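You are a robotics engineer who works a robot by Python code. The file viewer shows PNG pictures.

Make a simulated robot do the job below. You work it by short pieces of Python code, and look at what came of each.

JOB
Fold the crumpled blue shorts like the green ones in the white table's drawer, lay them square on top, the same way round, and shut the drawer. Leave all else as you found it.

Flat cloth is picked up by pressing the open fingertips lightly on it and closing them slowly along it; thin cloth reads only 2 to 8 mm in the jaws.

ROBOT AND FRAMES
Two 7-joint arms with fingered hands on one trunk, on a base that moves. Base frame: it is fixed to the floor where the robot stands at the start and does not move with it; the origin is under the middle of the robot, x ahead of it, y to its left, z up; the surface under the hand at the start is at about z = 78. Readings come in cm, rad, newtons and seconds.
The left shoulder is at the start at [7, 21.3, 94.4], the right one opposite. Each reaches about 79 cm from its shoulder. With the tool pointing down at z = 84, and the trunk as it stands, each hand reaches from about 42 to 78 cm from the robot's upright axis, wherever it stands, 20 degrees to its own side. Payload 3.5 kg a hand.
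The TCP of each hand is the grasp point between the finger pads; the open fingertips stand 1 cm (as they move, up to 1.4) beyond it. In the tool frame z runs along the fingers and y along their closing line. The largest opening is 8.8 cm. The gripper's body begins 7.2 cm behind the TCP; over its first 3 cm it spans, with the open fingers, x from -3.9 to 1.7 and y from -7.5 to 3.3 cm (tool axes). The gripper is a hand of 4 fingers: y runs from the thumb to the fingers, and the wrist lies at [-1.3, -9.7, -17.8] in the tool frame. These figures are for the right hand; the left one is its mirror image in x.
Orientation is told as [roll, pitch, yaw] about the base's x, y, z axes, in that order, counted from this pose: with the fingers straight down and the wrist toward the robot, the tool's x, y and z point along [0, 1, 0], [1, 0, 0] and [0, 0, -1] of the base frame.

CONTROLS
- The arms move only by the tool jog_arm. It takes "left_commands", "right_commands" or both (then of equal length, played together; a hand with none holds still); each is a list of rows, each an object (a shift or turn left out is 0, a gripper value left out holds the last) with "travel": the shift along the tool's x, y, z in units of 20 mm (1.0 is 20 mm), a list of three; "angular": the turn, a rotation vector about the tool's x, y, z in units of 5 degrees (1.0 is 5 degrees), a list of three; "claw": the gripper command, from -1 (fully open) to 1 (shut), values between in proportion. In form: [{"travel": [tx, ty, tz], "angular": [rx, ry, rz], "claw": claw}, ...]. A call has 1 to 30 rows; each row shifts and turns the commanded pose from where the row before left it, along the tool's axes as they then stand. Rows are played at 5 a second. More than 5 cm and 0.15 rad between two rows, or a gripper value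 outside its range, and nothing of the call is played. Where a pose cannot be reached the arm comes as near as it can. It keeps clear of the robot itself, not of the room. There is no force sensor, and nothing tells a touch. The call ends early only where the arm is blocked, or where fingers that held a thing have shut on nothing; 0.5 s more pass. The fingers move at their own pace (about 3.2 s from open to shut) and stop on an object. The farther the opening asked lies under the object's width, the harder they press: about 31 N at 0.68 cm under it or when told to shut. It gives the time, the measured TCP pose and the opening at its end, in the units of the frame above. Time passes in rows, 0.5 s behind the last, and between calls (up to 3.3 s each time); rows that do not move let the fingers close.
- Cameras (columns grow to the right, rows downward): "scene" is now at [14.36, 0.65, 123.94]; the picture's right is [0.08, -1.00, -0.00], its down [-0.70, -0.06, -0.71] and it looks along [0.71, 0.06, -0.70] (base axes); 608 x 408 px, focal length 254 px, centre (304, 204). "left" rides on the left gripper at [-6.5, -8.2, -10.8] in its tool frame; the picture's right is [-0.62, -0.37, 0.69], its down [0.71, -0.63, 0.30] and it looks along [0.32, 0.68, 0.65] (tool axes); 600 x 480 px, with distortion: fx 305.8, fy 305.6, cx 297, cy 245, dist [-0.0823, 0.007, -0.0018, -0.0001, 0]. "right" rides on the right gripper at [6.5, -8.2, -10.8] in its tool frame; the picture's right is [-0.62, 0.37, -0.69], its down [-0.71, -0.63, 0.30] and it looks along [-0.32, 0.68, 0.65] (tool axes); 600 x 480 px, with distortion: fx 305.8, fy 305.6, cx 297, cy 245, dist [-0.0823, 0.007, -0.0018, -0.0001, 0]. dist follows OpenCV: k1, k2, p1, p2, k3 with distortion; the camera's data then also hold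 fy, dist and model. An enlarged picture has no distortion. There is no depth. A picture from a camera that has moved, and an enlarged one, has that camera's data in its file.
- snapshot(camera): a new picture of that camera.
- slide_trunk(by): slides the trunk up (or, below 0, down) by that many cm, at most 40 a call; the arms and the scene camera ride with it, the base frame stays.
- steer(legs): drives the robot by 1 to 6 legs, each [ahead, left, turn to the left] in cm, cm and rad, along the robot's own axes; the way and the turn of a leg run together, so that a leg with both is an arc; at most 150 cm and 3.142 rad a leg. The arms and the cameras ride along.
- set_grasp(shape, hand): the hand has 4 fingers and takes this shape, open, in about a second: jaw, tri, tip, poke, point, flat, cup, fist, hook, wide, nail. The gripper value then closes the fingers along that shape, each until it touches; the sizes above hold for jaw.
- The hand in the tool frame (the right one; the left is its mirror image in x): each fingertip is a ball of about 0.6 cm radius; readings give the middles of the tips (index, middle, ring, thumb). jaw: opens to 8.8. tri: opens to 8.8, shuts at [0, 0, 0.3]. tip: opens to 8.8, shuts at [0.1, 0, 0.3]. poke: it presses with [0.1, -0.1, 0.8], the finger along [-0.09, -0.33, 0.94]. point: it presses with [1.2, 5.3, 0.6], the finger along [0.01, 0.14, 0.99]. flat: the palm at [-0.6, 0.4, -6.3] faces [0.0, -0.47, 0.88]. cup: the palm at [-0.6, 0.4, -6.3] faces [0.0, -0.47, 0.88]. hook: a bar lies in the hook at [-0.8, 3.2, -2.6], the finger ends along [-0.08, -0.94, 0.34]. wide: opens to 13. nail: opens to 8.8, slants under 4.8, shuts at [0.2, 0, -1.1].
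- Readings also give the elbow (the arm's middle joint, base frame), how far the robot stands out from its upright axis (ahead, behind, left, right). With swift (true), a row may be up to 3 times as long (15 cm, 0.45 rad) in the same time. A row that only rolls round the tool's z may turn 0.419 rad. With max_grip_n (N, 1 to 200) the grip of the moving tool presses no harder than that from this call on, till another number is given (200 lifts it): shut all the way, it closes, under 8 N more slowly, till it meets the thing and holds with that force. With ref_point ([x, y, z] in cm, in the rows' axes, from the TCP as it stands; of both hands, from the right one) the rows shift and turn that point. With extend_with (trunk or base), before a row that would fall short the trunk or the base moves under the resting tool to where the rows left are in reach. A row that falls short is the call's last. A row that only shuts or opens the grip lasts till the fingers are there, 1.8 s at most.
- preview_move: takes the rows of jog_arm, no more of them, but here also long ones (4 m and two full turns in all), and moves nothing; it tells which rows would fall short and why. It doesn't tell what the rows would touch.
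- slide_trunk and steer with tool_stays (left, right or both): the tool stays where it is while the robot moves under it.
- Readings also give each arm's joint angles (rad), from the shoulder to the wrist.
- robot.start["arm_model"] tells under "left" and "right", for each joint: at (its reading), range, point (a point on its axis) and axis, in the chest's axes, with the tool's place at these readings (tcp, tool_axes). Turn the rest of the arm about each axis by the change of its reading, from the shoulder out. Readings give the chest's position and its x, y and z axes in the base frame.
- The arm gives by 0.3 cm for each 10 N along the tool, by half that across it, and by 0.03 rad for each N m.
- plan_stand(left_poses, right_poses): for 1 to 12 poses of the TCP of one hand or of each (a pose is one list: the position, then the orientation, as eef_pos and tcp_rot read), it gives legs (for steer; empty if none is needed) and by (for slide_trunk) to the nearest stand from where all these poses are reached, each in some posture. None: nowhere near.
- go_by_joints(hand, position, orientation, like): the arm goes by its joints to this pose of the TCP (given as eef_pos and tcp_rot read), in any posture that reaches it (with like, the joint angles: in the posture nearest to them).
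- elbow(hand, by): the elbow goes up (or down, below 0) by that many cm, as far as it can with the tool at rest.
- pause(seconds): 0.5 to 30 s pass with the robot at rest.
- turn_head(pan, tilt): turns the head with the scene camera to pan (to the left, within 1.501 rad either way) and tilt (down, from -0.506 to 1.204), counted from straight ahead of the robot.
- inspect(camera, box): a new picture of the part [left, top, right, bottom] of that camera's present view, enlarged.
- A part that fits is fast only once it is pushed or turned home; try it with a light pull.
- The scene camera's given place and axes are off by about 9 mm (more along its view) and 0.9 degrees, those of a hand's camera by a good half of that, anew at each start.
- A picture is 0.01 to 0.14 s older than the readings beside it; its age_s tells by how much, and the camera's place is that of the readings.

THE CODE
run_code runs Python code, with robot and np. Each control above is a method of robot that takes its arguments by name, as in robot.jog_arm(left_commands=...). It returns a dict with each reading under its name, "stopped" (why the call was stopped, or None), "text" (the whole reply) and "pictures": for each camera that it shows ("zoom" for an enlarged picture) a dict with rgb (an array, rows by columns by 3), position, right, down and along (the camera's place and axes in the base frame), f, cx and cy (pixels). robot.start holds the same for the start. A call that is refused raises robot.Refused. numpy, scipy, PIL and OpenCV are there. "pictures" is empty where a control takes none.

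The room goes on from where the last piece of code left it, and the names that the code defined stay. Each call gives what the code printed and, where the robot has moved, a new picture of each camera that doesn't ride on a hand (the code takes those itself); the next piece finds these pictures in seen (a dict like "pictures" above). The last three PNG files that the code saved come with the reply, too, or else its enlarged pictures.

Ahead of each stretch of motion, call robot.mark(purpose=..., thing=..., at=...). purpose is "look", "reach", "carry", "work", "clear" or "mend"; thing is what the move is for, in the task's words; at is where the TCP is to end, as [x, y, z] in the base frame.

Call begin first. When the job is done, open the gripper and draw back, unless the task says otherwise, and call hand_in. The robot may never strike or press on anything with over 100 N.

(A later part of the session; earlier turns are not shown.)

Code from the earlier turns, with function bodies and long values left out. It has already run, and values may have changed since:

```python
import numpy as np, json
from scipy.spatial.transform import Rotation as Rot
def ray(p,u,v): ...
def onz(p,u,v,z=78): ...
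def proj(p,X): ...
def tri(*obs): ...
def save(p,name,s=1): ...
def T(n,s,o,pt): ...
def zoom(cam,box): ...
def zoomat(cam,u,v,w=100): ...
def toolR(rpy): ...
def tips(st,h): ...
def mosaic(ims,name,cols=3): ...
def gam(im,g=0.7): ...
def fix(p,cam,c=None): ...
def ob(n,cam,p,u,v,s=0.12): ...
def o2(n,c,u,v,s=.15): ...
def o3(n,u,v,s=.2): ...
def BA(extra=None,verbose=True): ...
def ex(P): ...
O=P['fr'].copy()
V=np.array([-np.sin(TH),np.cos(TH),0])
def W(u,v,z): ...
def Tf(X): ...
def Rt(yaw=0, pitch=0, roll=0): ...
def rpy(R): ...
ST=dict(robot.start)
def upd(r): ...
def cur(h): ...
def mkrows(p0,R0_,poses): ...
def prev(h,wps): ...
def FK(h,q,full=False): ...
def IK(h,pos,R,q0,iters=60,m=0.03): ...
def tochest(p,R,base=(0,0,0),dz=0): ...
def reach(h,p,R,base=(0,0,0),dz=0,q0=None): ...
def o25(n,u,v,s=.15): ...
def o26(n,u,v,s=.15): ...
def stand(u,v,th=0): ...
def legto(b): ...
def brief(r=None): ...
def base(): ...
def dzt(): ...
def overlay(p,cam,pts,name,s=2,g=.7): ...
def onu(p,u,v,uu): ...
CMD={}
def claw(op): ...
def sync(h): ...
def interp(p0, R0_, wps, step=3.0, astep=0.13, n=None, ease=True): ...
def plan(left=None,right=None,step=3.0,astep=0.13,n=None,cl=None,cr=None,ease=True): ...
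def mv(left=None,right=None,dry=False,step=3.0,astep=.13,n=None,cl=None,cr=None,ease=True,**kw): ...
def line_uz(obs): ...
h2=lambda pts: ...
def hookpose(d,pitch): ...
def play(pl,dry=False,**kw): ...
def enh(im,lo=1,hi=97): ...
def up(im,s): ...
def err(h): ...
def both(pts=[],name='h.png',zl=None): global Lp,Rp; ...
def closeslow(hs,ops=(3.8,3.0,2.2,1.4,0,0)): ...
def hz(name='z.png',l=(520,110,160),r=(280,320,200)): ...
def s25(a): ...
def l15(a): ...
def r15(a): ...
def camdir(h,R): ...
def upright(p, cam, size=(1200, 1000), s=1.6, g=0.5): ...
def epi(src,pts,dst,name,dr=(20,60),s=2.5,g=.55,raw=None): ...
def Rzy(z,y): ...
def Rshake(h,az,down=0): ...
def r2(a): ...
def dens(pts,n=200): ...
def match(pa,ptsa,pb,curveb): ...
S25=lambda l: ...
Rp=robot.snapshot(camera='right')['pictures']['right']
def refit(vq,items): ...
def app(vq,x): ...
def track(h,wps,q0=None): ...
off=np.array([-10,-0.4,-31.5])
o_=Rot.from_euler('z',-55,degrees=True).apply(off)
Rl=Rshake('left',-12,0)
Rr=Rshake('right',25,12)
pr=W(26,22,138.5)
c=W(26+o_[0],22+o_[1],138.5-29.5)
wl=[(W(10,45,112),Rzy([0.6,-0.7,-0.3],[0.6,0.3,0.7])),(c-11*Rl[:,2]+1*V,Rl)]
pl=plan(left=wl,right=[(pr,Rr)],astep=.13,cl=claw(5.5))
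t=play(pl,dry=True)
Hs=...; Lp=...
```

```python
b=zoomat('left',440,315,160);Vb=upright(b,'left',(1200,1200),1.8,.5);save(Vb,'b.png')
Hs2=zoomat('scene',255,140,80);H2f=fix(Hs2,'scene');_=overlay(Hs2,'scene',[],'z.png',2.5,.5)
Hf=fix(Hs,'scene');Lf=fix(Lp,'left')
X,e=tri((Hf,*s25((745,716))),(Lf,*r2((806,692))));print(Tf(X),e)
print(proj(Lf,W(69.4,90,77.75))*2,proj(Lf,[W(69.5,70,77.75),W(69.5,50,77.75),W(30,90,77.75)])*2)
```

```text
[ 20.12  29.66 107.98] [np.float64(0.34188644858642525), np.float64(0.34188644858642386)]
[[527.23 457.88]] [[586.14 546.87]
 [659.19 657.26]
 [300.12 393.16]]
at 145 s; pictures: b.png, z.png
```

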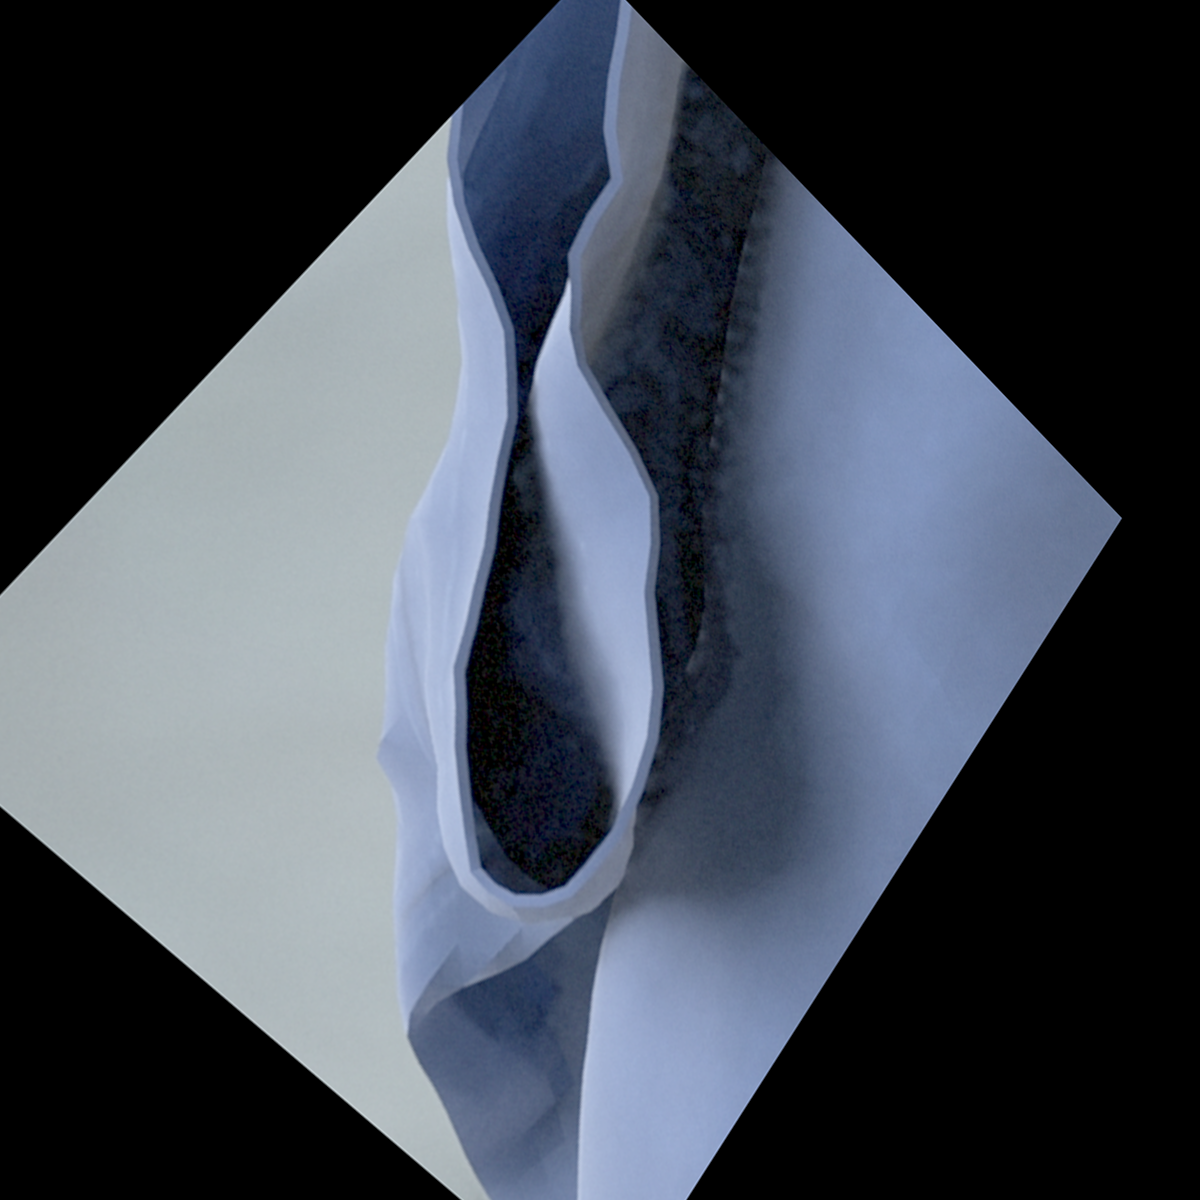

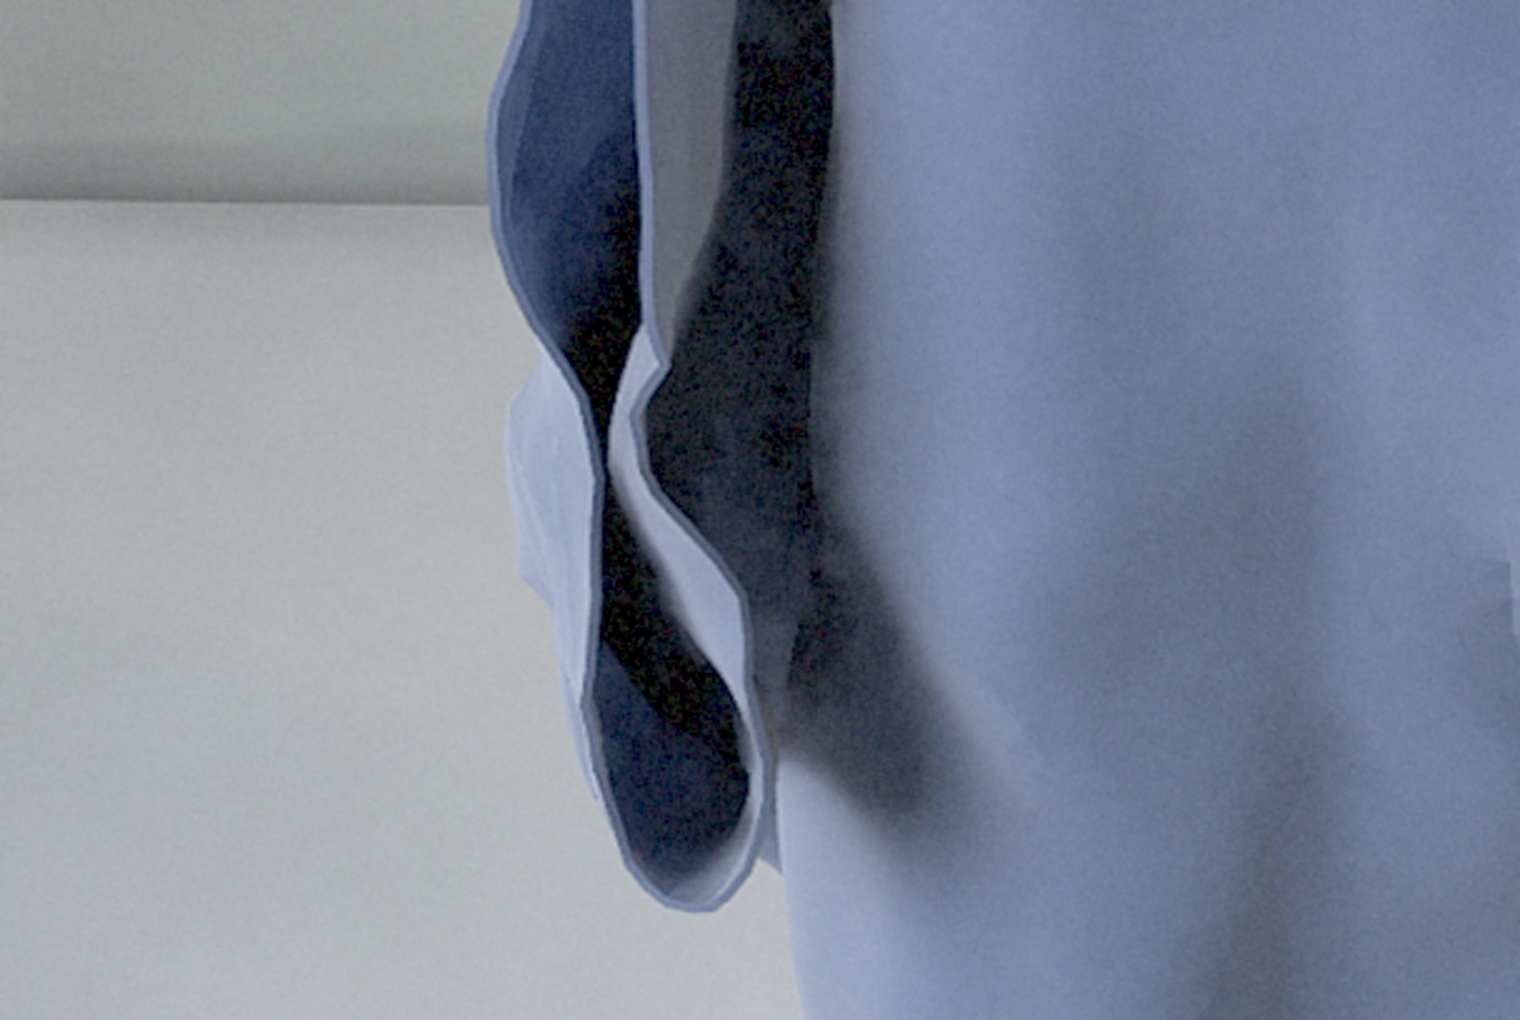

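```python
for n,s_,l_ in (('bottom',(700,908),(535,898)),('Lkink1',(584,705),(460,668)),('Lkink2',(600,478),(513,420)),('Lkink3',(584,402),(508,330)),('Rkink1',(745,598),(654,495)),('Rkink2',(634,415),(574,257)),('Rkink3',(665,365),(616,180)),('Rlow',(768,770),(657,700)),('side',(510,405),(412,518))):
    X,e=tri((H2f,*s25(s_)),(Vb,*l_));print(n,Tf(X),np.round(e,2))
for n,s_,l_ in (('legtip',(778,828),(612,826)),('mark',(875,778),(825,893))):
    X,e=tri((Hf,*s25(s_)),(Lf,*r2(l_)));print(n,Tf(X),np.round(e,2))
print(Tf(Vb['position']),Tf(Vb['along']+O))
print(np.array(ST['left_fingertips']),Tf(tips(ST,'left')))
_=overlay(Hs,'scene',list(tips(ST,'left')),'z.png',2.5,.55)
```

```text
bottom [ 19.72  29.82 108.28] [0.57 0.57]
Lkink1 [ 20.87  30.92 110.64] [0.47 0.47]
Lkink2 [ 21.99  30.41 113.34] [0.5 0.5]
Lkink3 [ 22.17  30.47 114.37] [0.52 0.52]
Rkink1 [ 20.79  28.66 112.62] [0.52 0.52]
Rkink2 [ 21.02  29.58 115.23] [0.51 0.51]
Rkink3 [ 20.96  29.1  116.05] [0.53 0.53]
Rlow [ 20.05  28.6  110.46] [0.5 0.5]
side [ 24.98  32.18 111.75] [0.48 0.48]
legtip [24.7  30.62 93.39] [0.48 0.48]
mark [ 20.08  23.83 103.83] [0.53 0.53]
[ -2.76  27.53 115.9 ] [ 0.98  0.09 -0.18]
[[-0.46  3.27  0.33]
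 [ 0.85  3.44  0.43]
 [ 2.34  3.32  0.  ]
 [ 0.   -3.42  0.3 ]] [[ 10.13  36.34 109.56]
 [ 10.26  36.48 108.25]
 [  9.81  36.45 106.76]
 [  8.67  29.81 109.14]]
at 145 s; pictures: z.png
```

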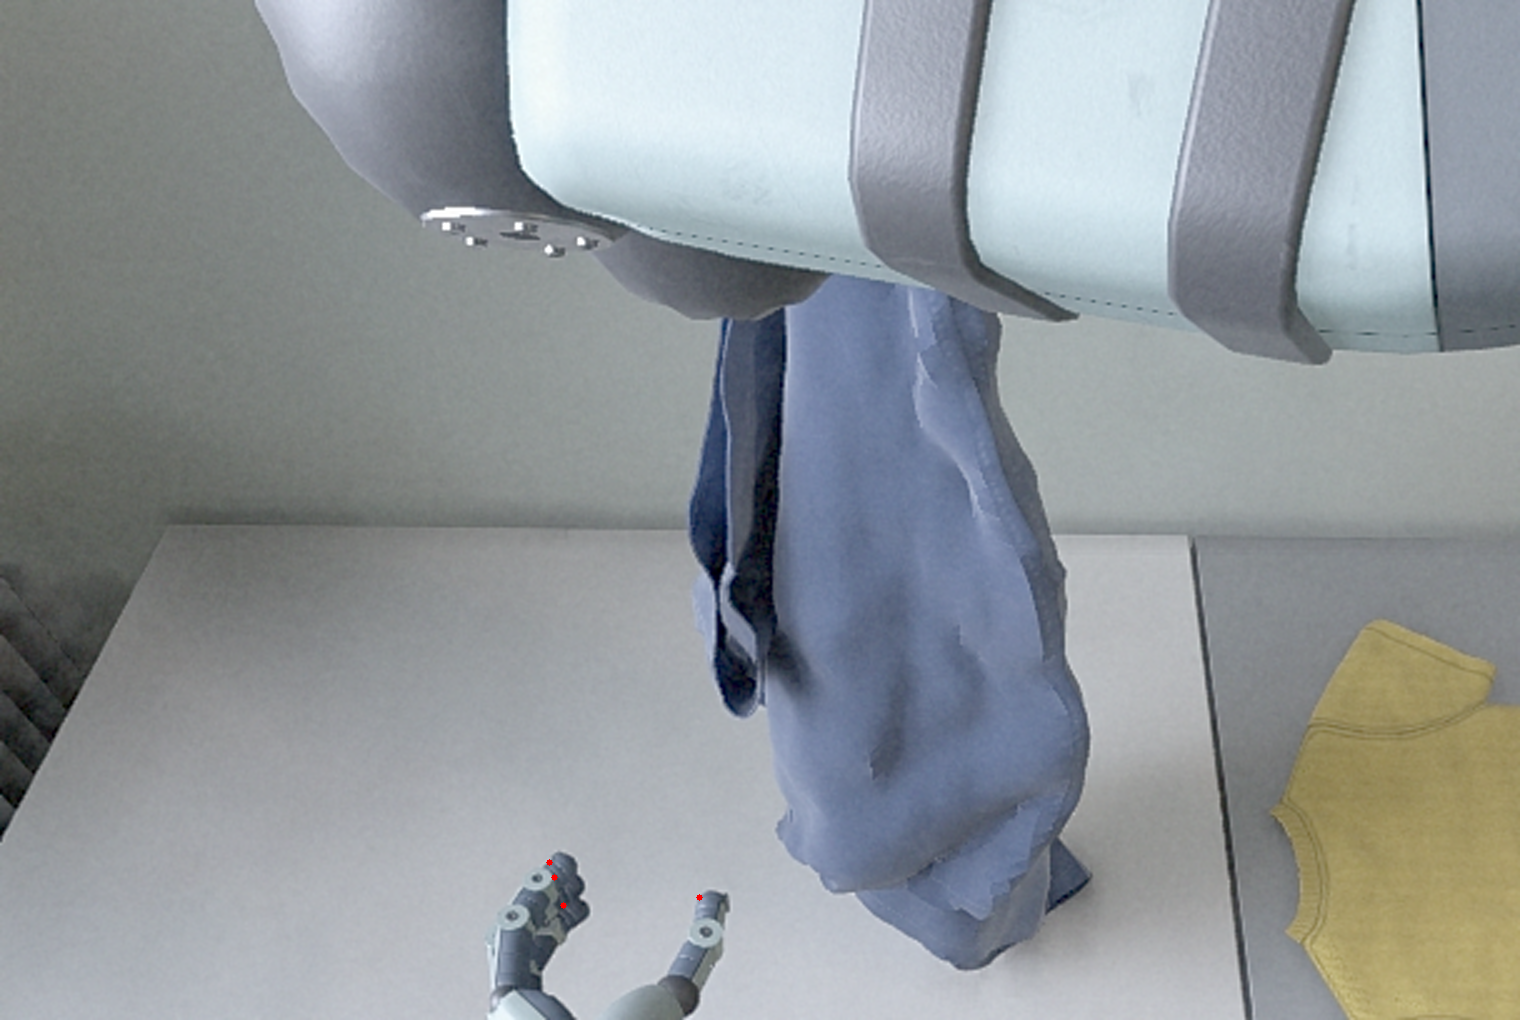

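```python
Rl=Rshake('left',3,-3);gL=W(22.9,30.6,111.0)
wl=[(gL-4.0*Rl[:,2],Rl)]
t=mv(left=wl+[(gL,Rl)],dry=True);print(t)
if 'every' in t:
    mv(left=wl,step=2,cl=claw(4.6));print(err('left'));brief()
    b=zoomat('left',325,310,240);_=overlay(b,'left',list(tips(ST,'left')),'l.png',2,.5)
    Hs2=zoomat('scene',255,150,80);_=overlay(Hs2,'scene',list(tips(ST,'left')),'z.png',2,.5)
```

```text
left hand would fall short: row 4, 5, 6 (row 4: the arm would meet the robot's body; short by 2.7 cm and 0.07 rad; the last pose is in reach with the trunk moved by -45.0 cm; with extend_with the robot looks for a place from which the rows are in reach)
at 145 s; pictures: scene
```

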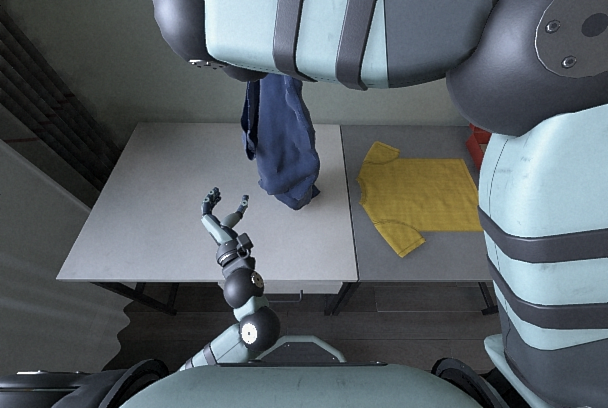

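```python
def Rroll(R,deg): return R@Rot.from_euler('z',deg,degrees=True).as_matrix()
for az,down,roll in((-3,0,0),(-7,0,0),(-12,0,0),(0,-15,0),(3,-25,0),(0,0,15),(0,0,-15),(0,-12,12),(0,-12,-12)):
    R_=Rroll(Rshake('left',az,down),roll)
    print(az,down,roll,mv(left=[(gL-4*R_[:,2],R_),(gL+.5*R_[:,2],R_)],dry=True)[:130])
```

```text
-3 0 0 left hand would fall short: row 4 (row 4: the arm would meet the robot's body; short by 0.8 cm and 0.017 rad; another posture of t
-7 0 0 every row is in reach
-12 0 0 every row is in reach
0 -15 0 left hand would fall short: row 4 (row 4: the arm would meet the robot's body; short by 0.7 cm and 0.017 rad; another posture of t
3 -25 0 left hand would fall short: row 5 (row 5: the arm would meet the robot's body; short by 2.4 cm and 0.105 rad; the last pose is in 
0 0 15 every row is in reach
0 0 -15 left hand would fall short: row 3, 4 (row 3: the arm would meet the robot's body; short by 1.0 cm and 0.035 rad; another posture o
0 -12 12 every row is in reach
0 -12 -12 left hand would fall short: row 4 (row 4: the arm would meet the robot's body; short by 1.7 cm and 0.052 rad; the last pose is in
at 145 s; pictures: scene
```

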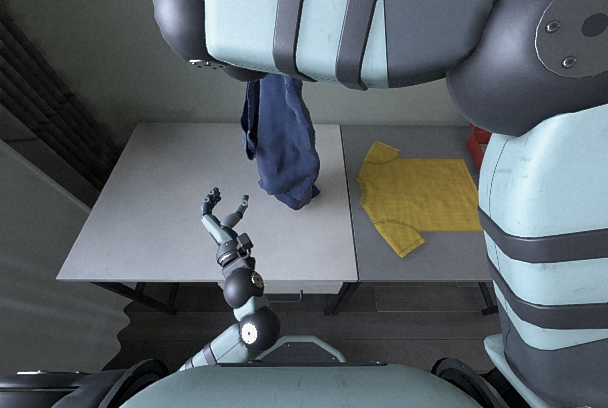

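```python
Rl=Rroll(Rshake('left',0,-12),12);gL=W(22.9,30.5,111.3)
wl=[(gL-4.0*Rl[:,2],Rl)]
t=mv(left=wl+[(gL,Rl)],dry=True);print(t)
if 'every' in t:
    mv(left=wl,step=2,cl=claw(4.6));print(err('left'));brief();print(Tf(tips(ST,'left')))
    b=zoomat('left',325,310,240);_=overlay(b,'left',list(tips(ST,'left')),'l.png',2,.5)
    Hs2=zoomat('scene',255,150,80);_=overlay(Hs2,'scene',list(tips(ST,'left')),'z.png',2,.5)
```

```text
every row is in reach
[-0.09 -0.03  0.04]
left [ 18.9   30.47 110.51] rot [-102.1  -11.8   92.3] open 4.56 q [ 0.25 -0.11  2.34  1.59 -1.41 -0.15 -1.87]
right [ 25.91  21.82 138.63] rot [ 78.1   0.  -65.3] open 0.0 q [ 2.39 -0.18  1.23  1.34  1.47  0.5   1.57]
base [-35.62  17.02] 0.3 chest z 127.31 t 147.6 stopped None
[[ 18.95  33.12 111.66]
 [ 19.22  33.47 110.31]
 [ 19.23  33.85 108.96]
 [ 19.29  27.67 109.99]]
at 148 s; pictures: scene, l.png, z.png
```

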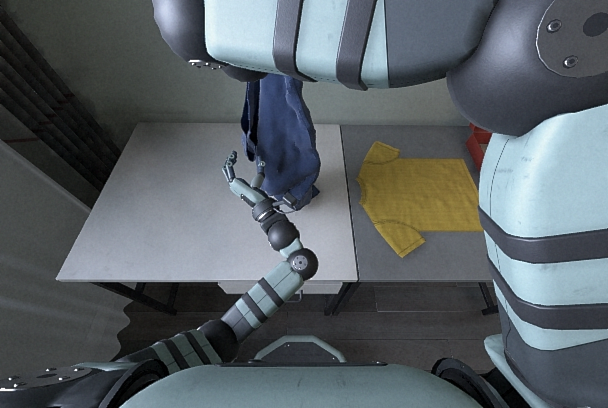

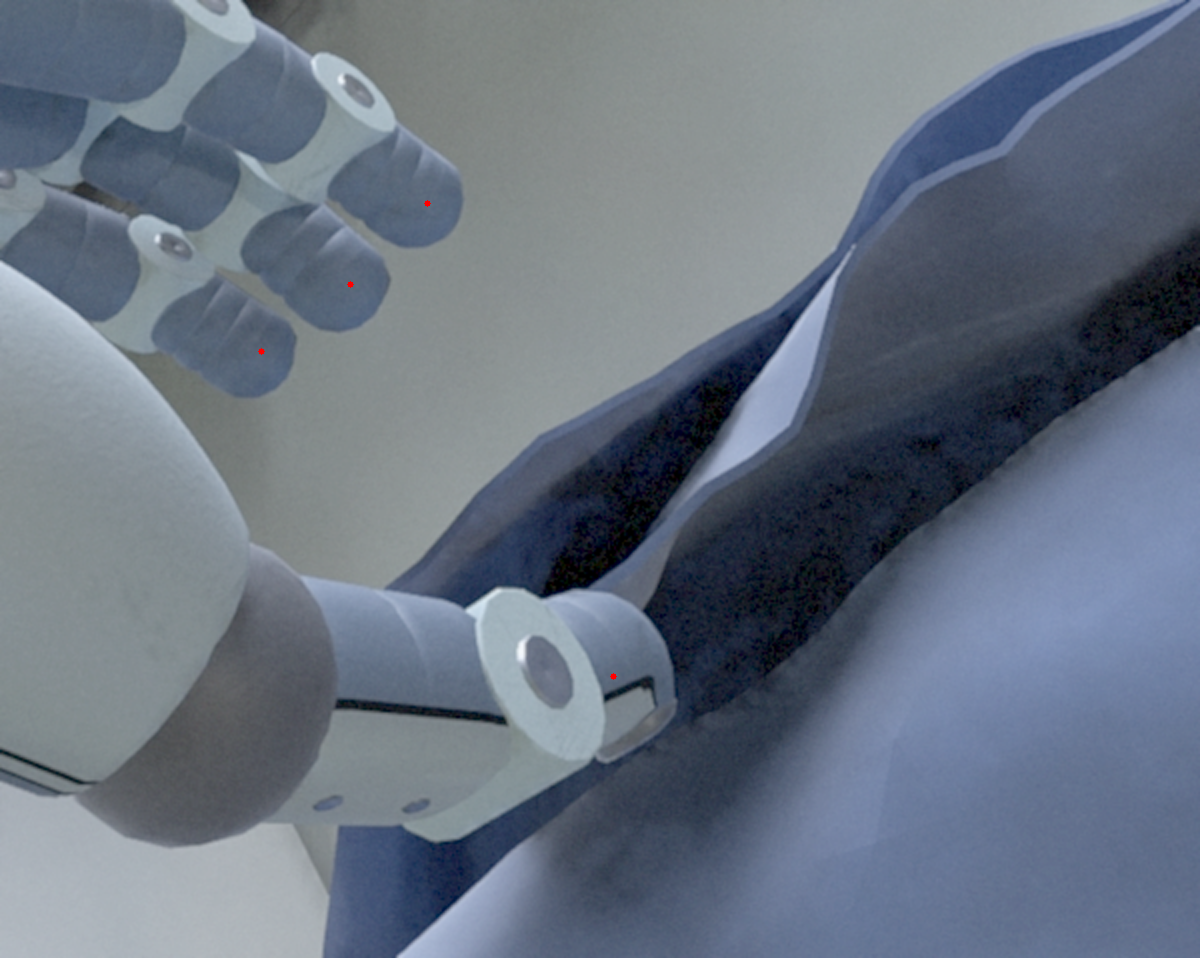

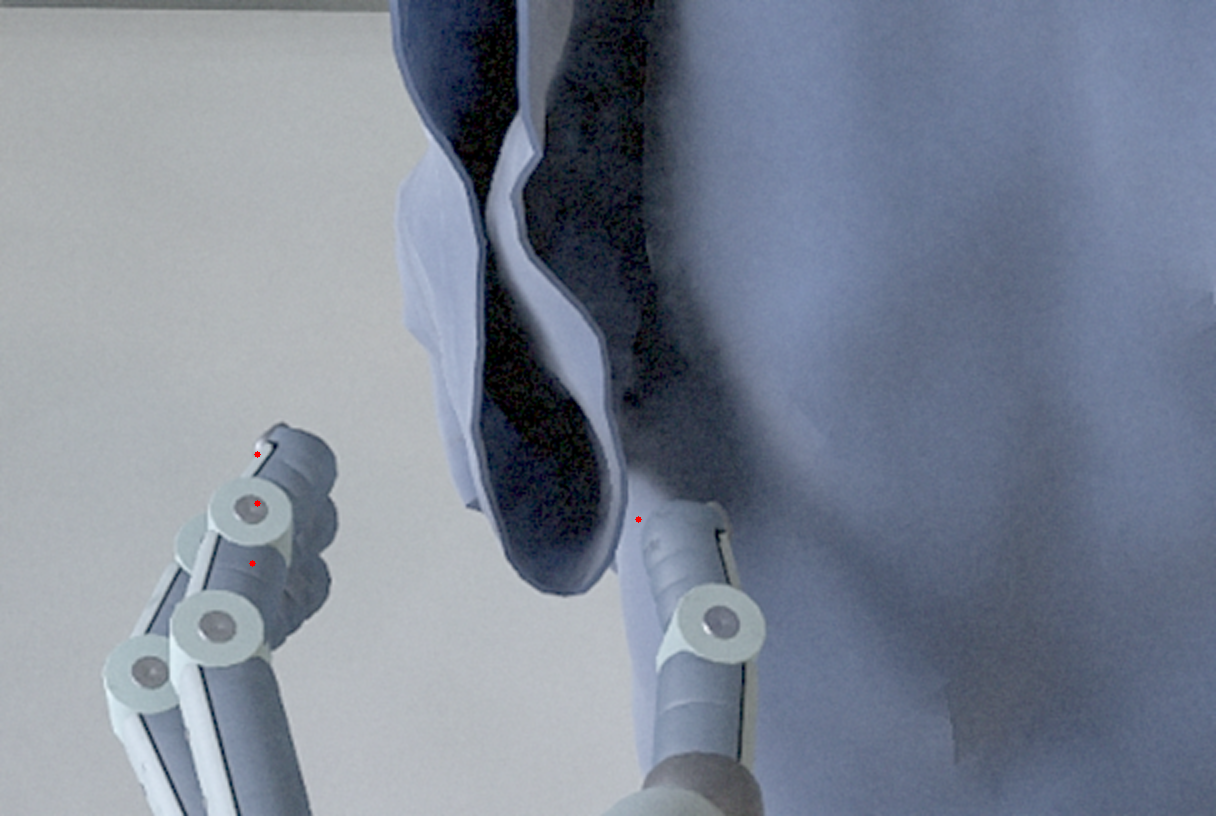

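```python
bf=fix(b,'left')
for n,a_,l_ in(('Rk1',(795,432),(654,495)),('Rk2',(915,185),(574,257)),('Rk3',(1005,150),(616,180)),('Lk1',(540,437),(460,668))):
    X,e=tri((bf,*r2(a_)),(Vb,*l_));print(n,Tf(X),np.round(e,2))
mv(left=[(W(21.0,30.5,111.0),Rl),(W(22.9,31.0,111.4),Rl)],step=1.2);print(err('left'));print(Tf(tips(ST,'left')))
b=zoomat('left',325,310,240);_=overlay(b,'left',list(tips(ST,'left')),'l.png',2,.5)
Hs2=zoomat('scene',255,150,80);_=overlay(Hs2,'scene',[],'z.png',2,.5)
```

```text
Rk1 [ 21.43  29.23 112.6 ] [0.04 0.04]
Rk2 [ 21.26  30.1  115.34] [0.03 0.03]
Rk3 [ 21.33  29.63 116.19] [0.04 0.04]
Lk1 [ 21.19  31.44 110.56] [0.07 0.07]
[-0.04  0.01  0.09]
[[ 22.91  33.66 112.64]
 [ 23.19  34.   111.29]
 [ 23.2   34.39 109.93]
 [ 23.25  28.2  110.98]]
at 150 s; pictures: scene, l.png, z.png
```

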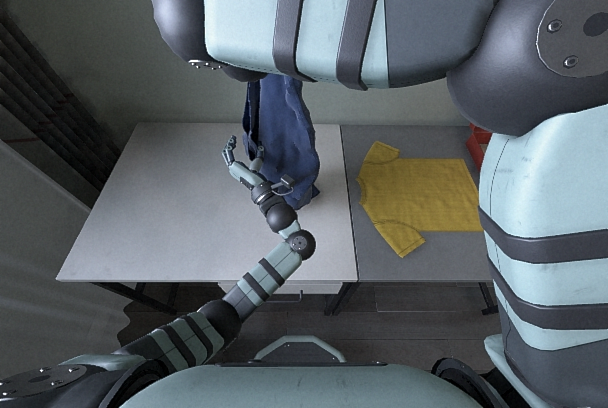

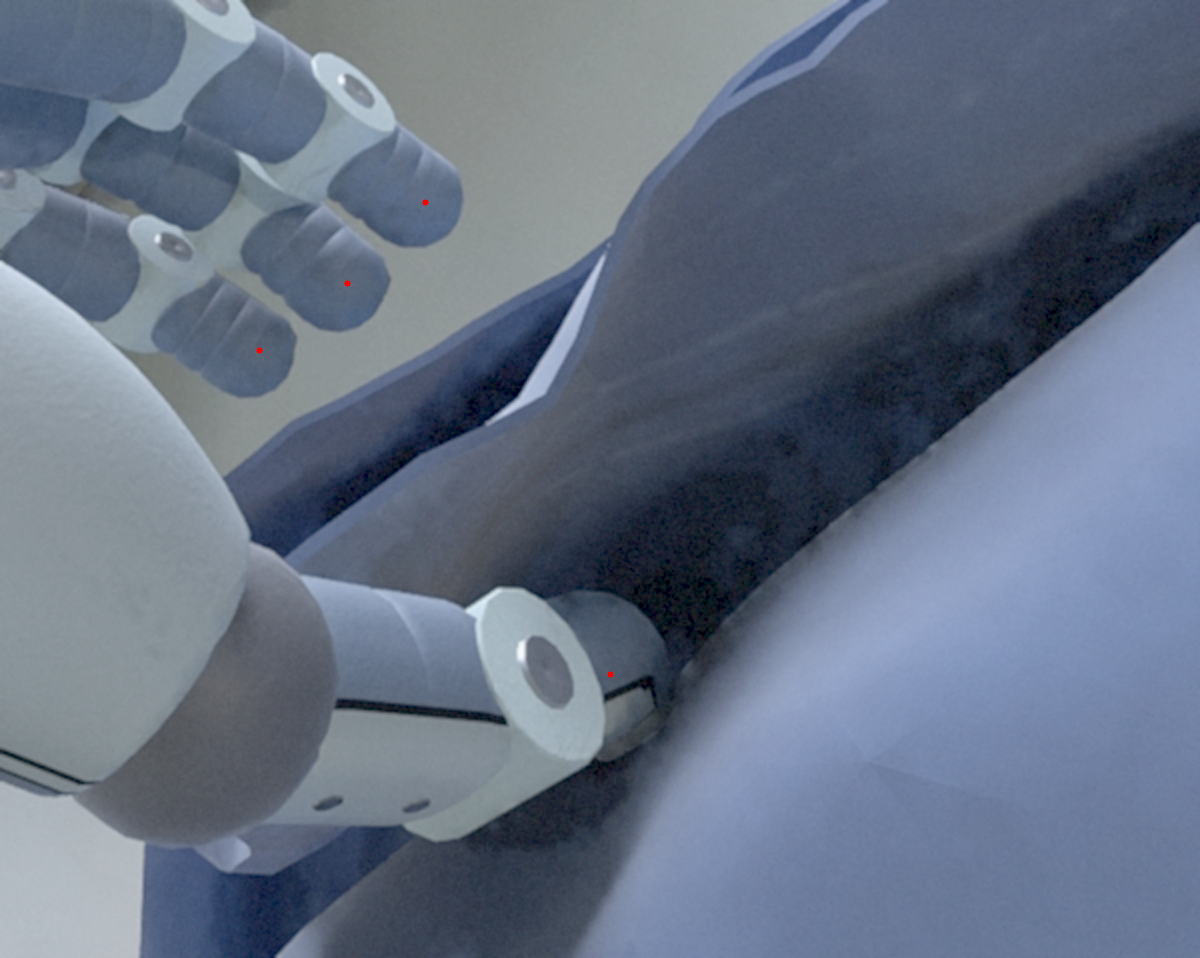

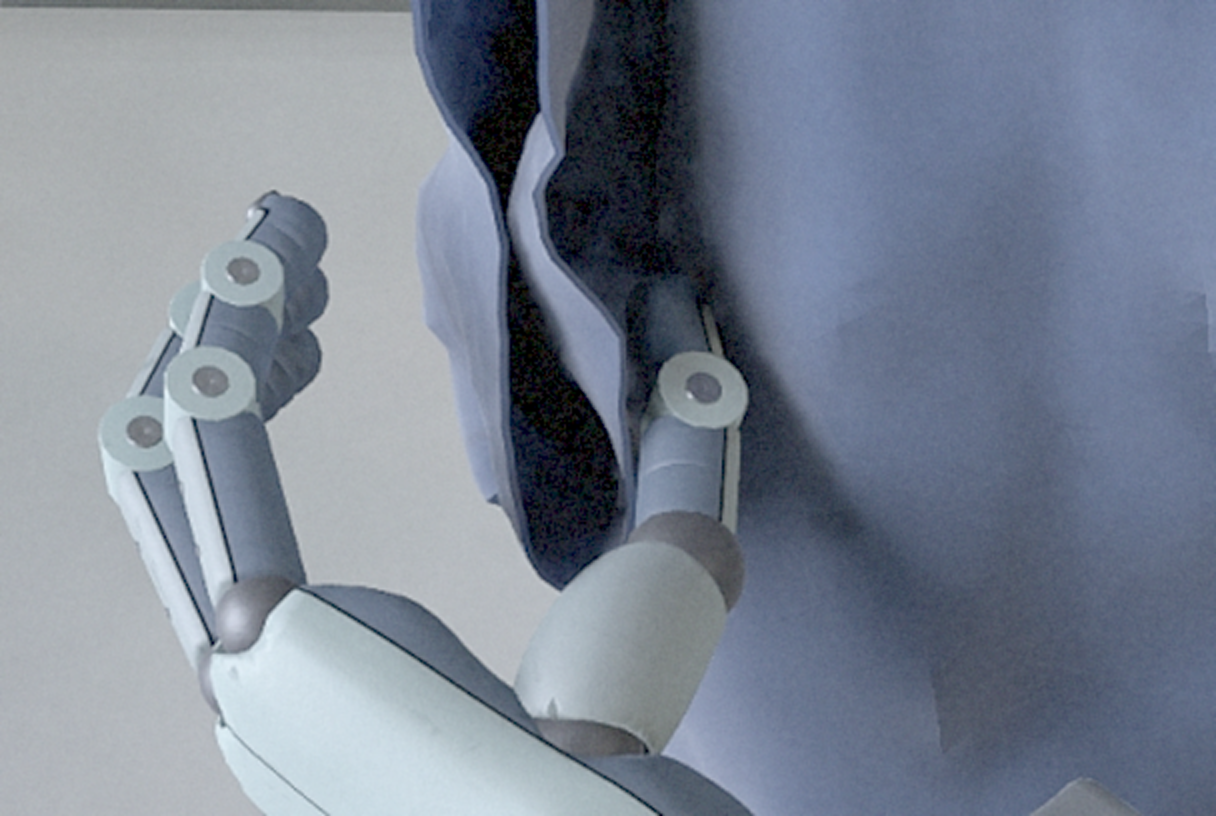

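```python
g2=W(23.6,30.8,111.3)
play({'left':[(W(23.1,30.9,111.35),Rl,claw(3.0)),(g2,Rl,claw(3.0)),(g2,Rl,1),(g2,Rl,1),(g2,Rl,1)]},max_grip_n=14);print(ST['left_opening'],np.array(ST['left_fingertips']))
b=zoomat('left',325,310,240);_=overlay(b,'left',[],'l.png',2,.5)
Hs2=zoomat('scene',255,150,80);_=overlay(Hs2,'scene',[],'z.png',2,.5)
```

```text
0.0 [[-0.69  0.07  0.25]
 [ 0.99  0.18  0.41]
 [ 2.35 -0.09 -0.01]
 [-0.01 -0.82  0.31]]
at 153 s; pictures: scene, l.png, z.png
```

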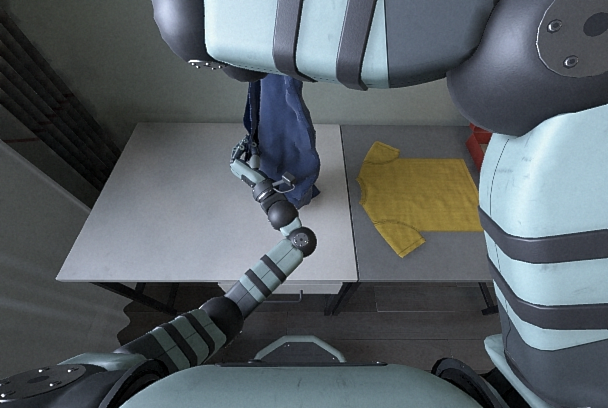

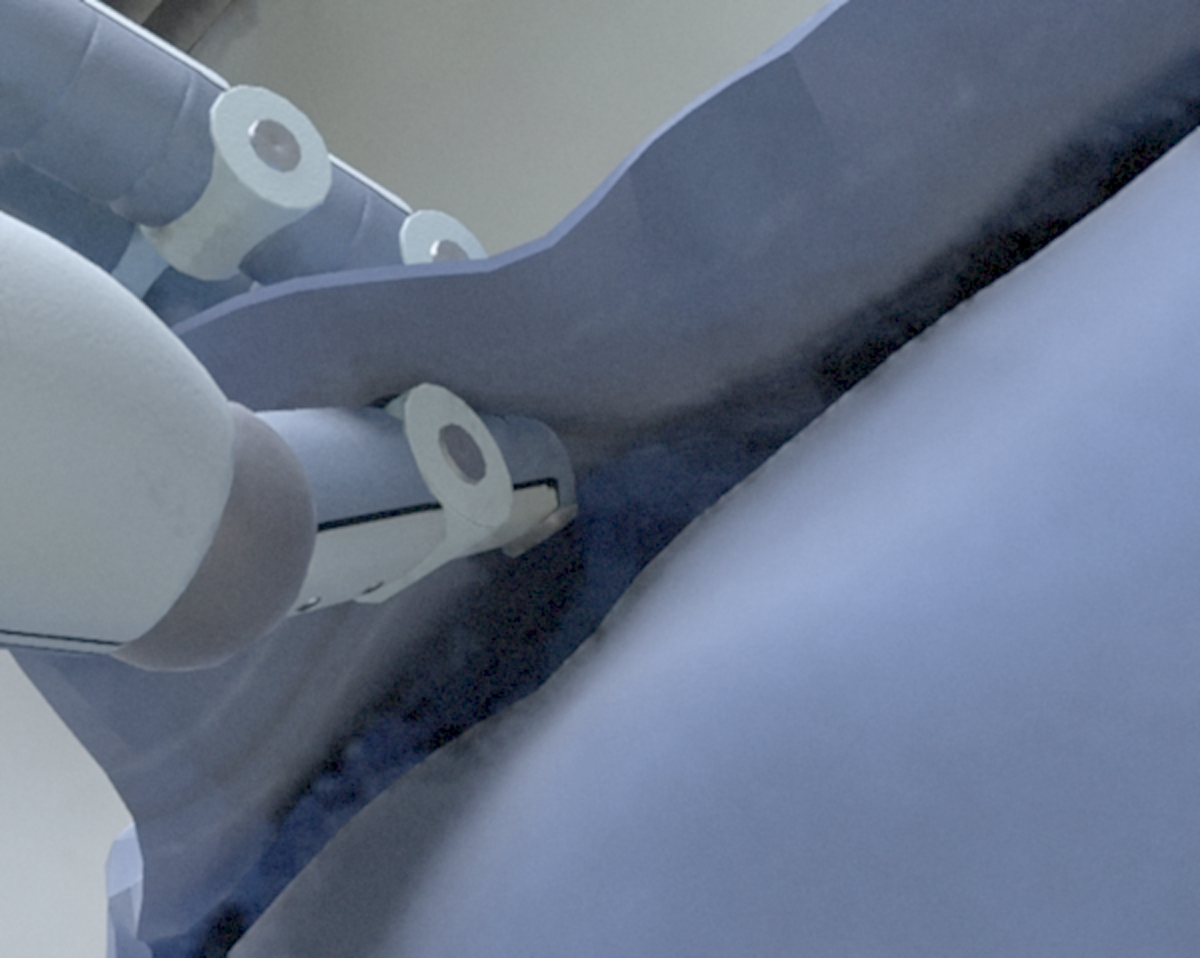

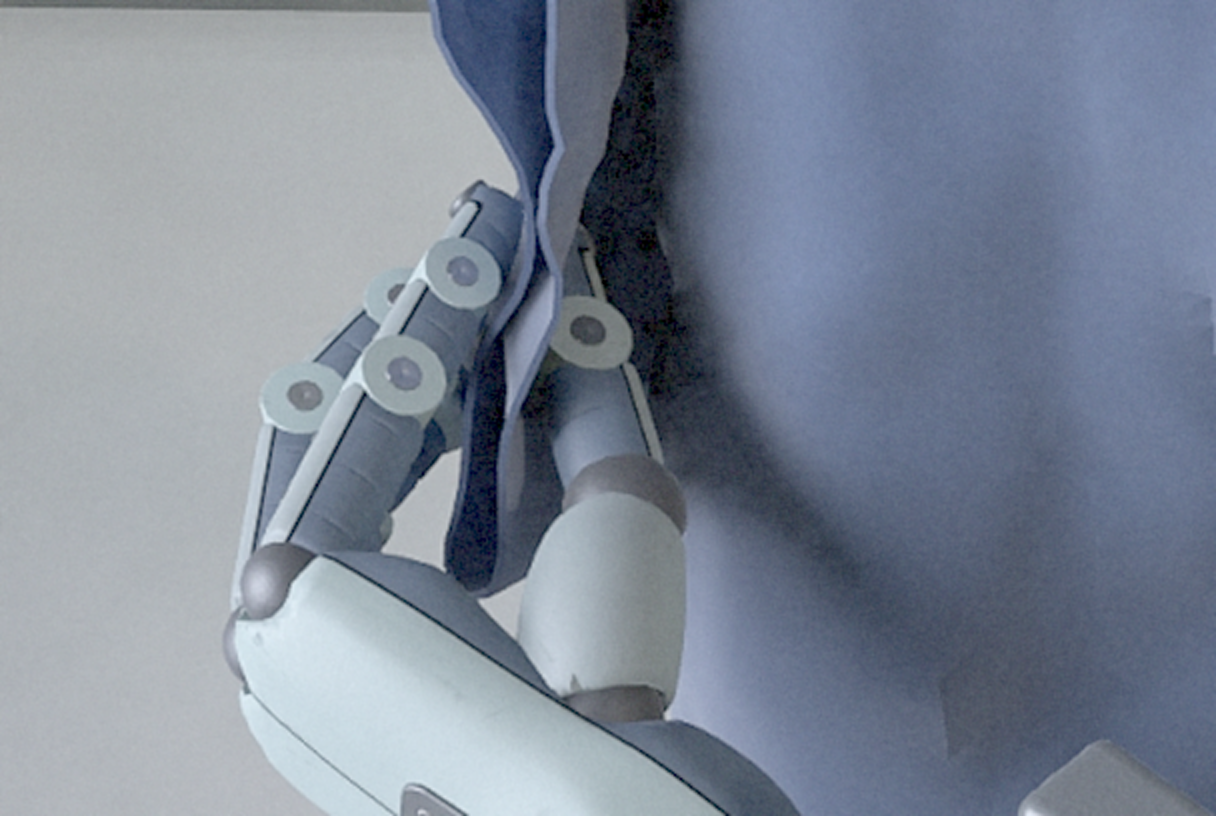

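```python
def dist(pl): return [round(float(np.linalg.norm(a[0]-b[0])),1) for a,b in zip(pl['left'],pl['right'])]
for dl,pit in((60,20),(45,20),(75,30),(60,0)):
    Rl2=Rot.from_rotvec(-V*np.radians(pit)).as_matrix()@Rshake('left',-90,dl)
    Rr2=Rot.from_rotvec(-V*np.radians(10)).as_matrix()@Rshake('right',90,35)
    wl=[(W(21,40,117),Rroll(Rshake('left',-35,20),20)),(W(20,46,129),Rl2)]
    wr=[(W(23,19,135),Rshake('right',58,24)),(W(20,17,129),Rr2)]
    pl=plan(left=wl,right=wr,astep=.12);print(dl,pit,len(pl['left']),max(dist(pl)),play(pl,dry=True)[:300])
```

```text
60 20 16 29.0 every row is in reach
45 20 15 29.0 every row is in reach
75 30 17 29.0 every row is in reach
60 0 17 29.0 every row is in reach
at 153 s; pictures: scene
```

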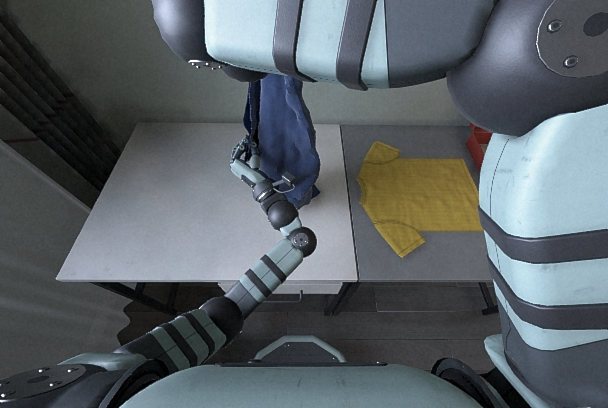

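```python
def Rp_(deg): return Rot.from_rotvec(-V*np.radians(deg)).as_matrix()
Rl2=Rp_(15)@Rshake('left',-90,65);Rr2=Rp_(10)@Rshake('right',90,35)
wl=[(W(22,40,118),Rroll(Rshake('left',-35,20),20)),(W(22,46,131),Rl2)]
wr=[(W(24,19,136),Rshake('right',58,24)),(W(22,17,131),Rr2)]
pl=plan(left=wl,right=wr,astep=.10);t=play(pl,dry=True);print(max(dist(pl)),t)
if 'every' in t:
    robot.mark(purpose='work',thing='the blue shorts (spread the waistband)',at=list(wl[-1][0]))
    play(pl);upd(robot.pause(seconds=0.8));brief();print(np.array(ST['left_fingertips']),np.array(ST['right_fingertips']))
    both()
    Hs=zoomat('scene',255,125,340);_=overlay(Hs,'scene',[],'z.png',2.5,.55)
```

```text
29.0 every row is in reach
left [ 21.99  46.13 131.01] rot [-25.2 -15.   -0.1] open 0.0 q [ 1.85  1.08  2.02  1.54  1.27 -0.03 -0.95]
right [ 21.92  16.91 131.1 ] rot [55.5 -9.7 -0.4] open 0.0 q [2.36 0.64 0.96 1.83 0.22 0.05 0.11]
base [-35.62  17.02] 0.3 chest z 127.28 t 158.6 stopped None
[[-0.69  0.07  0.25]
 [ 0.99  0.18  0.41]
 [ 2.42 -0.24  0.03]
 [ 0.01 -0.75  0.36]] [[ 0.58  0.37  0.38]
 [-1.24  0.29  0.51]
 [-2.21 -0.11  0.02]
 [-0.09 -0.51  0.41]]
at 161 s; pictures: scene, h.png, z.png
```

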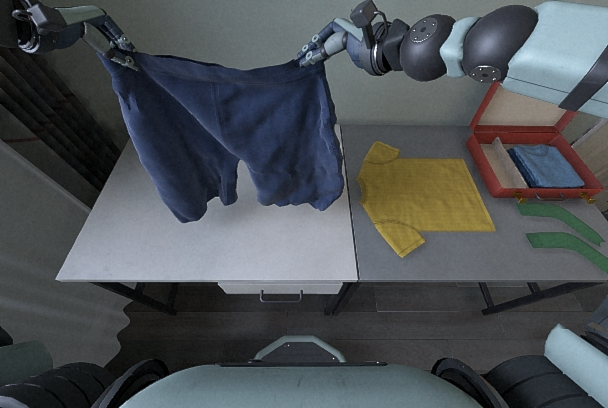

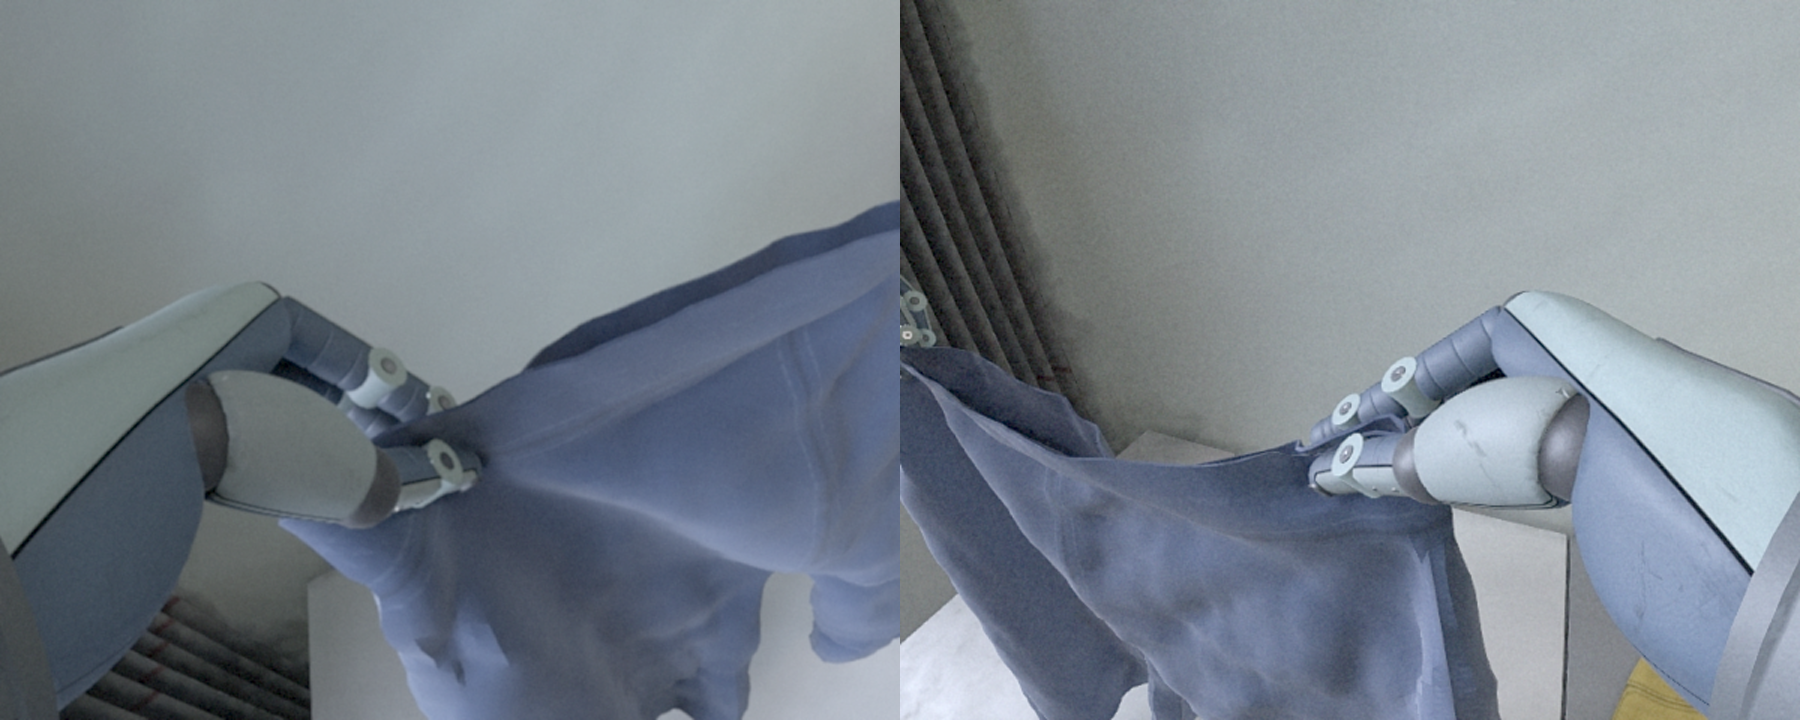

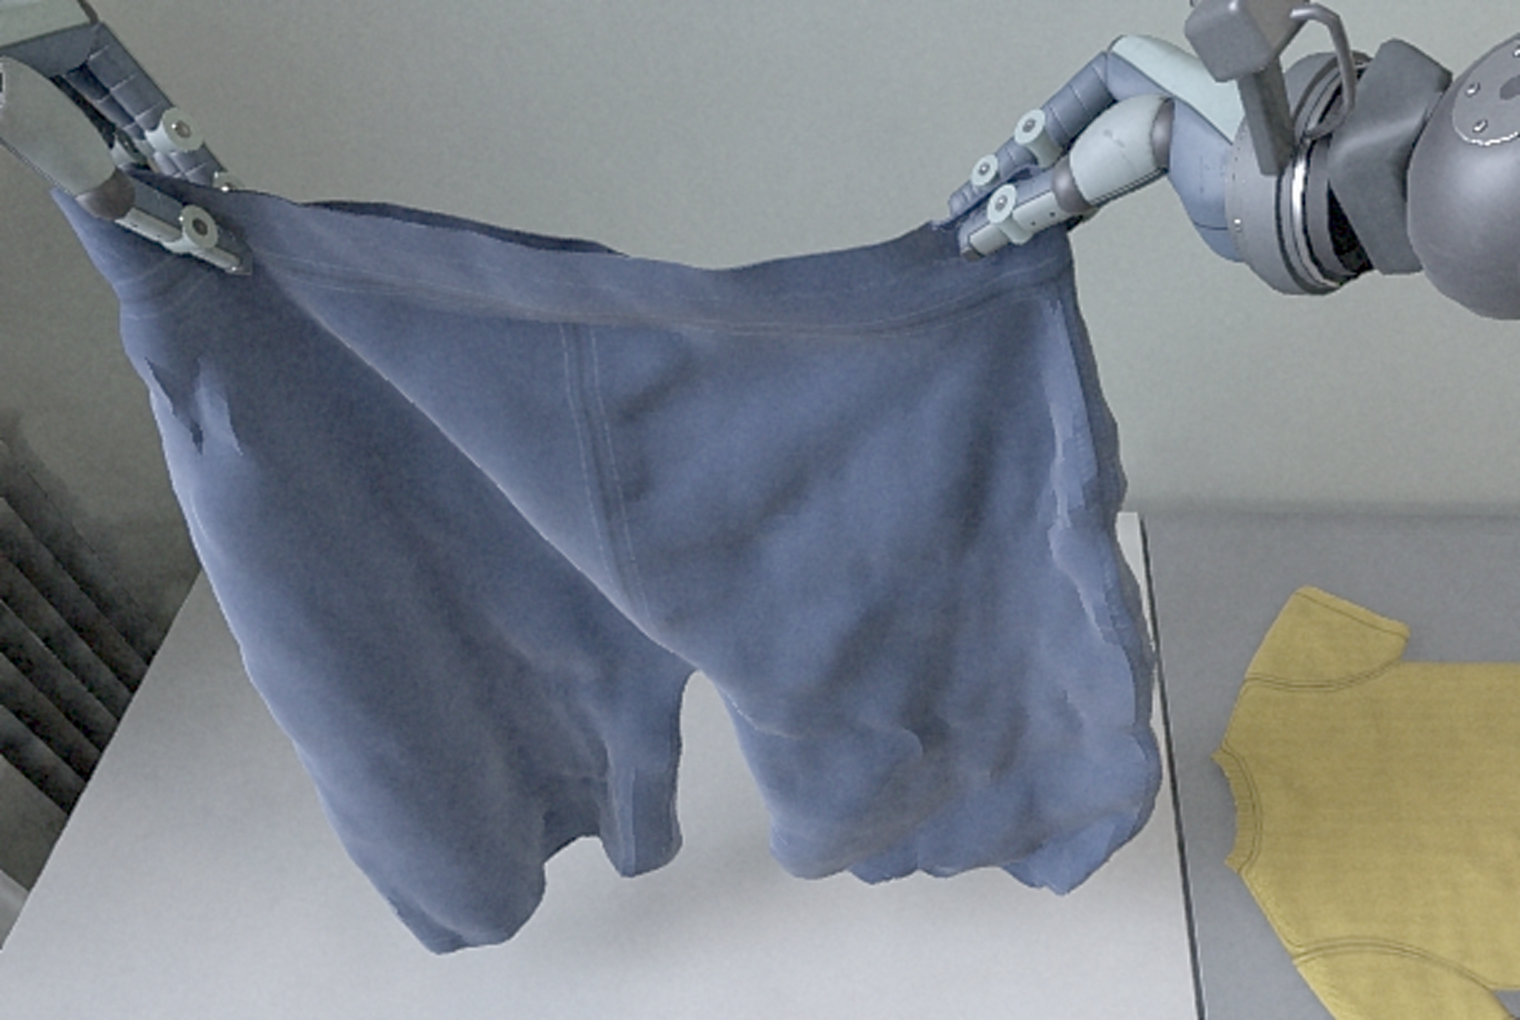

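```python
Hf=fix(Hs,'scene');Lf=fix(Lp,'left');Rf=fix(Rp,'right')
for n,a_ in dict(Lcorner=(52,190),Rcorner=(1045,170),waistmid=(570,250),seamtop=(580,322),crotch=(697,670),RhemOut=(1062,892),RhemIn=(800,875),LhemIn=(630,877),LhemOut=(440,952),Rside=(1160,770)).items():
    print(n,Tf(onu(Hf,*s25(a_),22)))
for n,a_,l_ in(('crotch',(697,670),(775,572)),('RhemIn',(800,875),(830,660)),('seamtop',(580,322),(790,335))):
    X,e=tri((Hf,*s25(a_)),(Lf,*l15(l_)));print(n,Tf(X),np.round(e,2))
for n,a_,l_ in(('seamtop',(580,322),(1050,475)),('LhemOut',(440,952),(1040,719))):
    X,e=tri((Hf,*s25(a_)),(Rf,*r15(l_)));print(n,Tf(X),np.round(e,2))
z1=zoomat('scene',130,75,90);z2=zoomat('scene',312,70,90);z3=zoomat('scene',205,195,100);z4=zoomat('scene',300,185,110)
mosaic([up(gam(z['rgb'],.5),1.4) for z in(z1,z2,z3,z4)],'m.png',2)
```

```text
Lcorner [ 22.    51.7  131.79]
Rcorner [ 22.    14.61 133.08]
waistmid [ 22.    32.97 129.83]
seamtop [ 22.    33.41 126.85]
crotch [ 22.    32.63 105.98]
RhemOut [22.   10.09 82.26]
RhemIn [22.   29.34 84.32]
LhemIn [22.   41.79 83.85]
LhemOut [22.   60.06 72.11]
Rside [22.    5.   97.17]
crotch [ 23.53  33.03 104.49] [0.16 0.16]
RhemIn [21.22 29.04 85.7 ] [0.11 0.11]
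seamtop [ 21.95  33.3  127.07] [0.17 0.17]
seamtop [ 21.15  32.89 126.67] [0.68 0.68]
LhemOut [15.83 54.34 84.38] [0.64 0.64]
at 162 s; pictures: m.png
```

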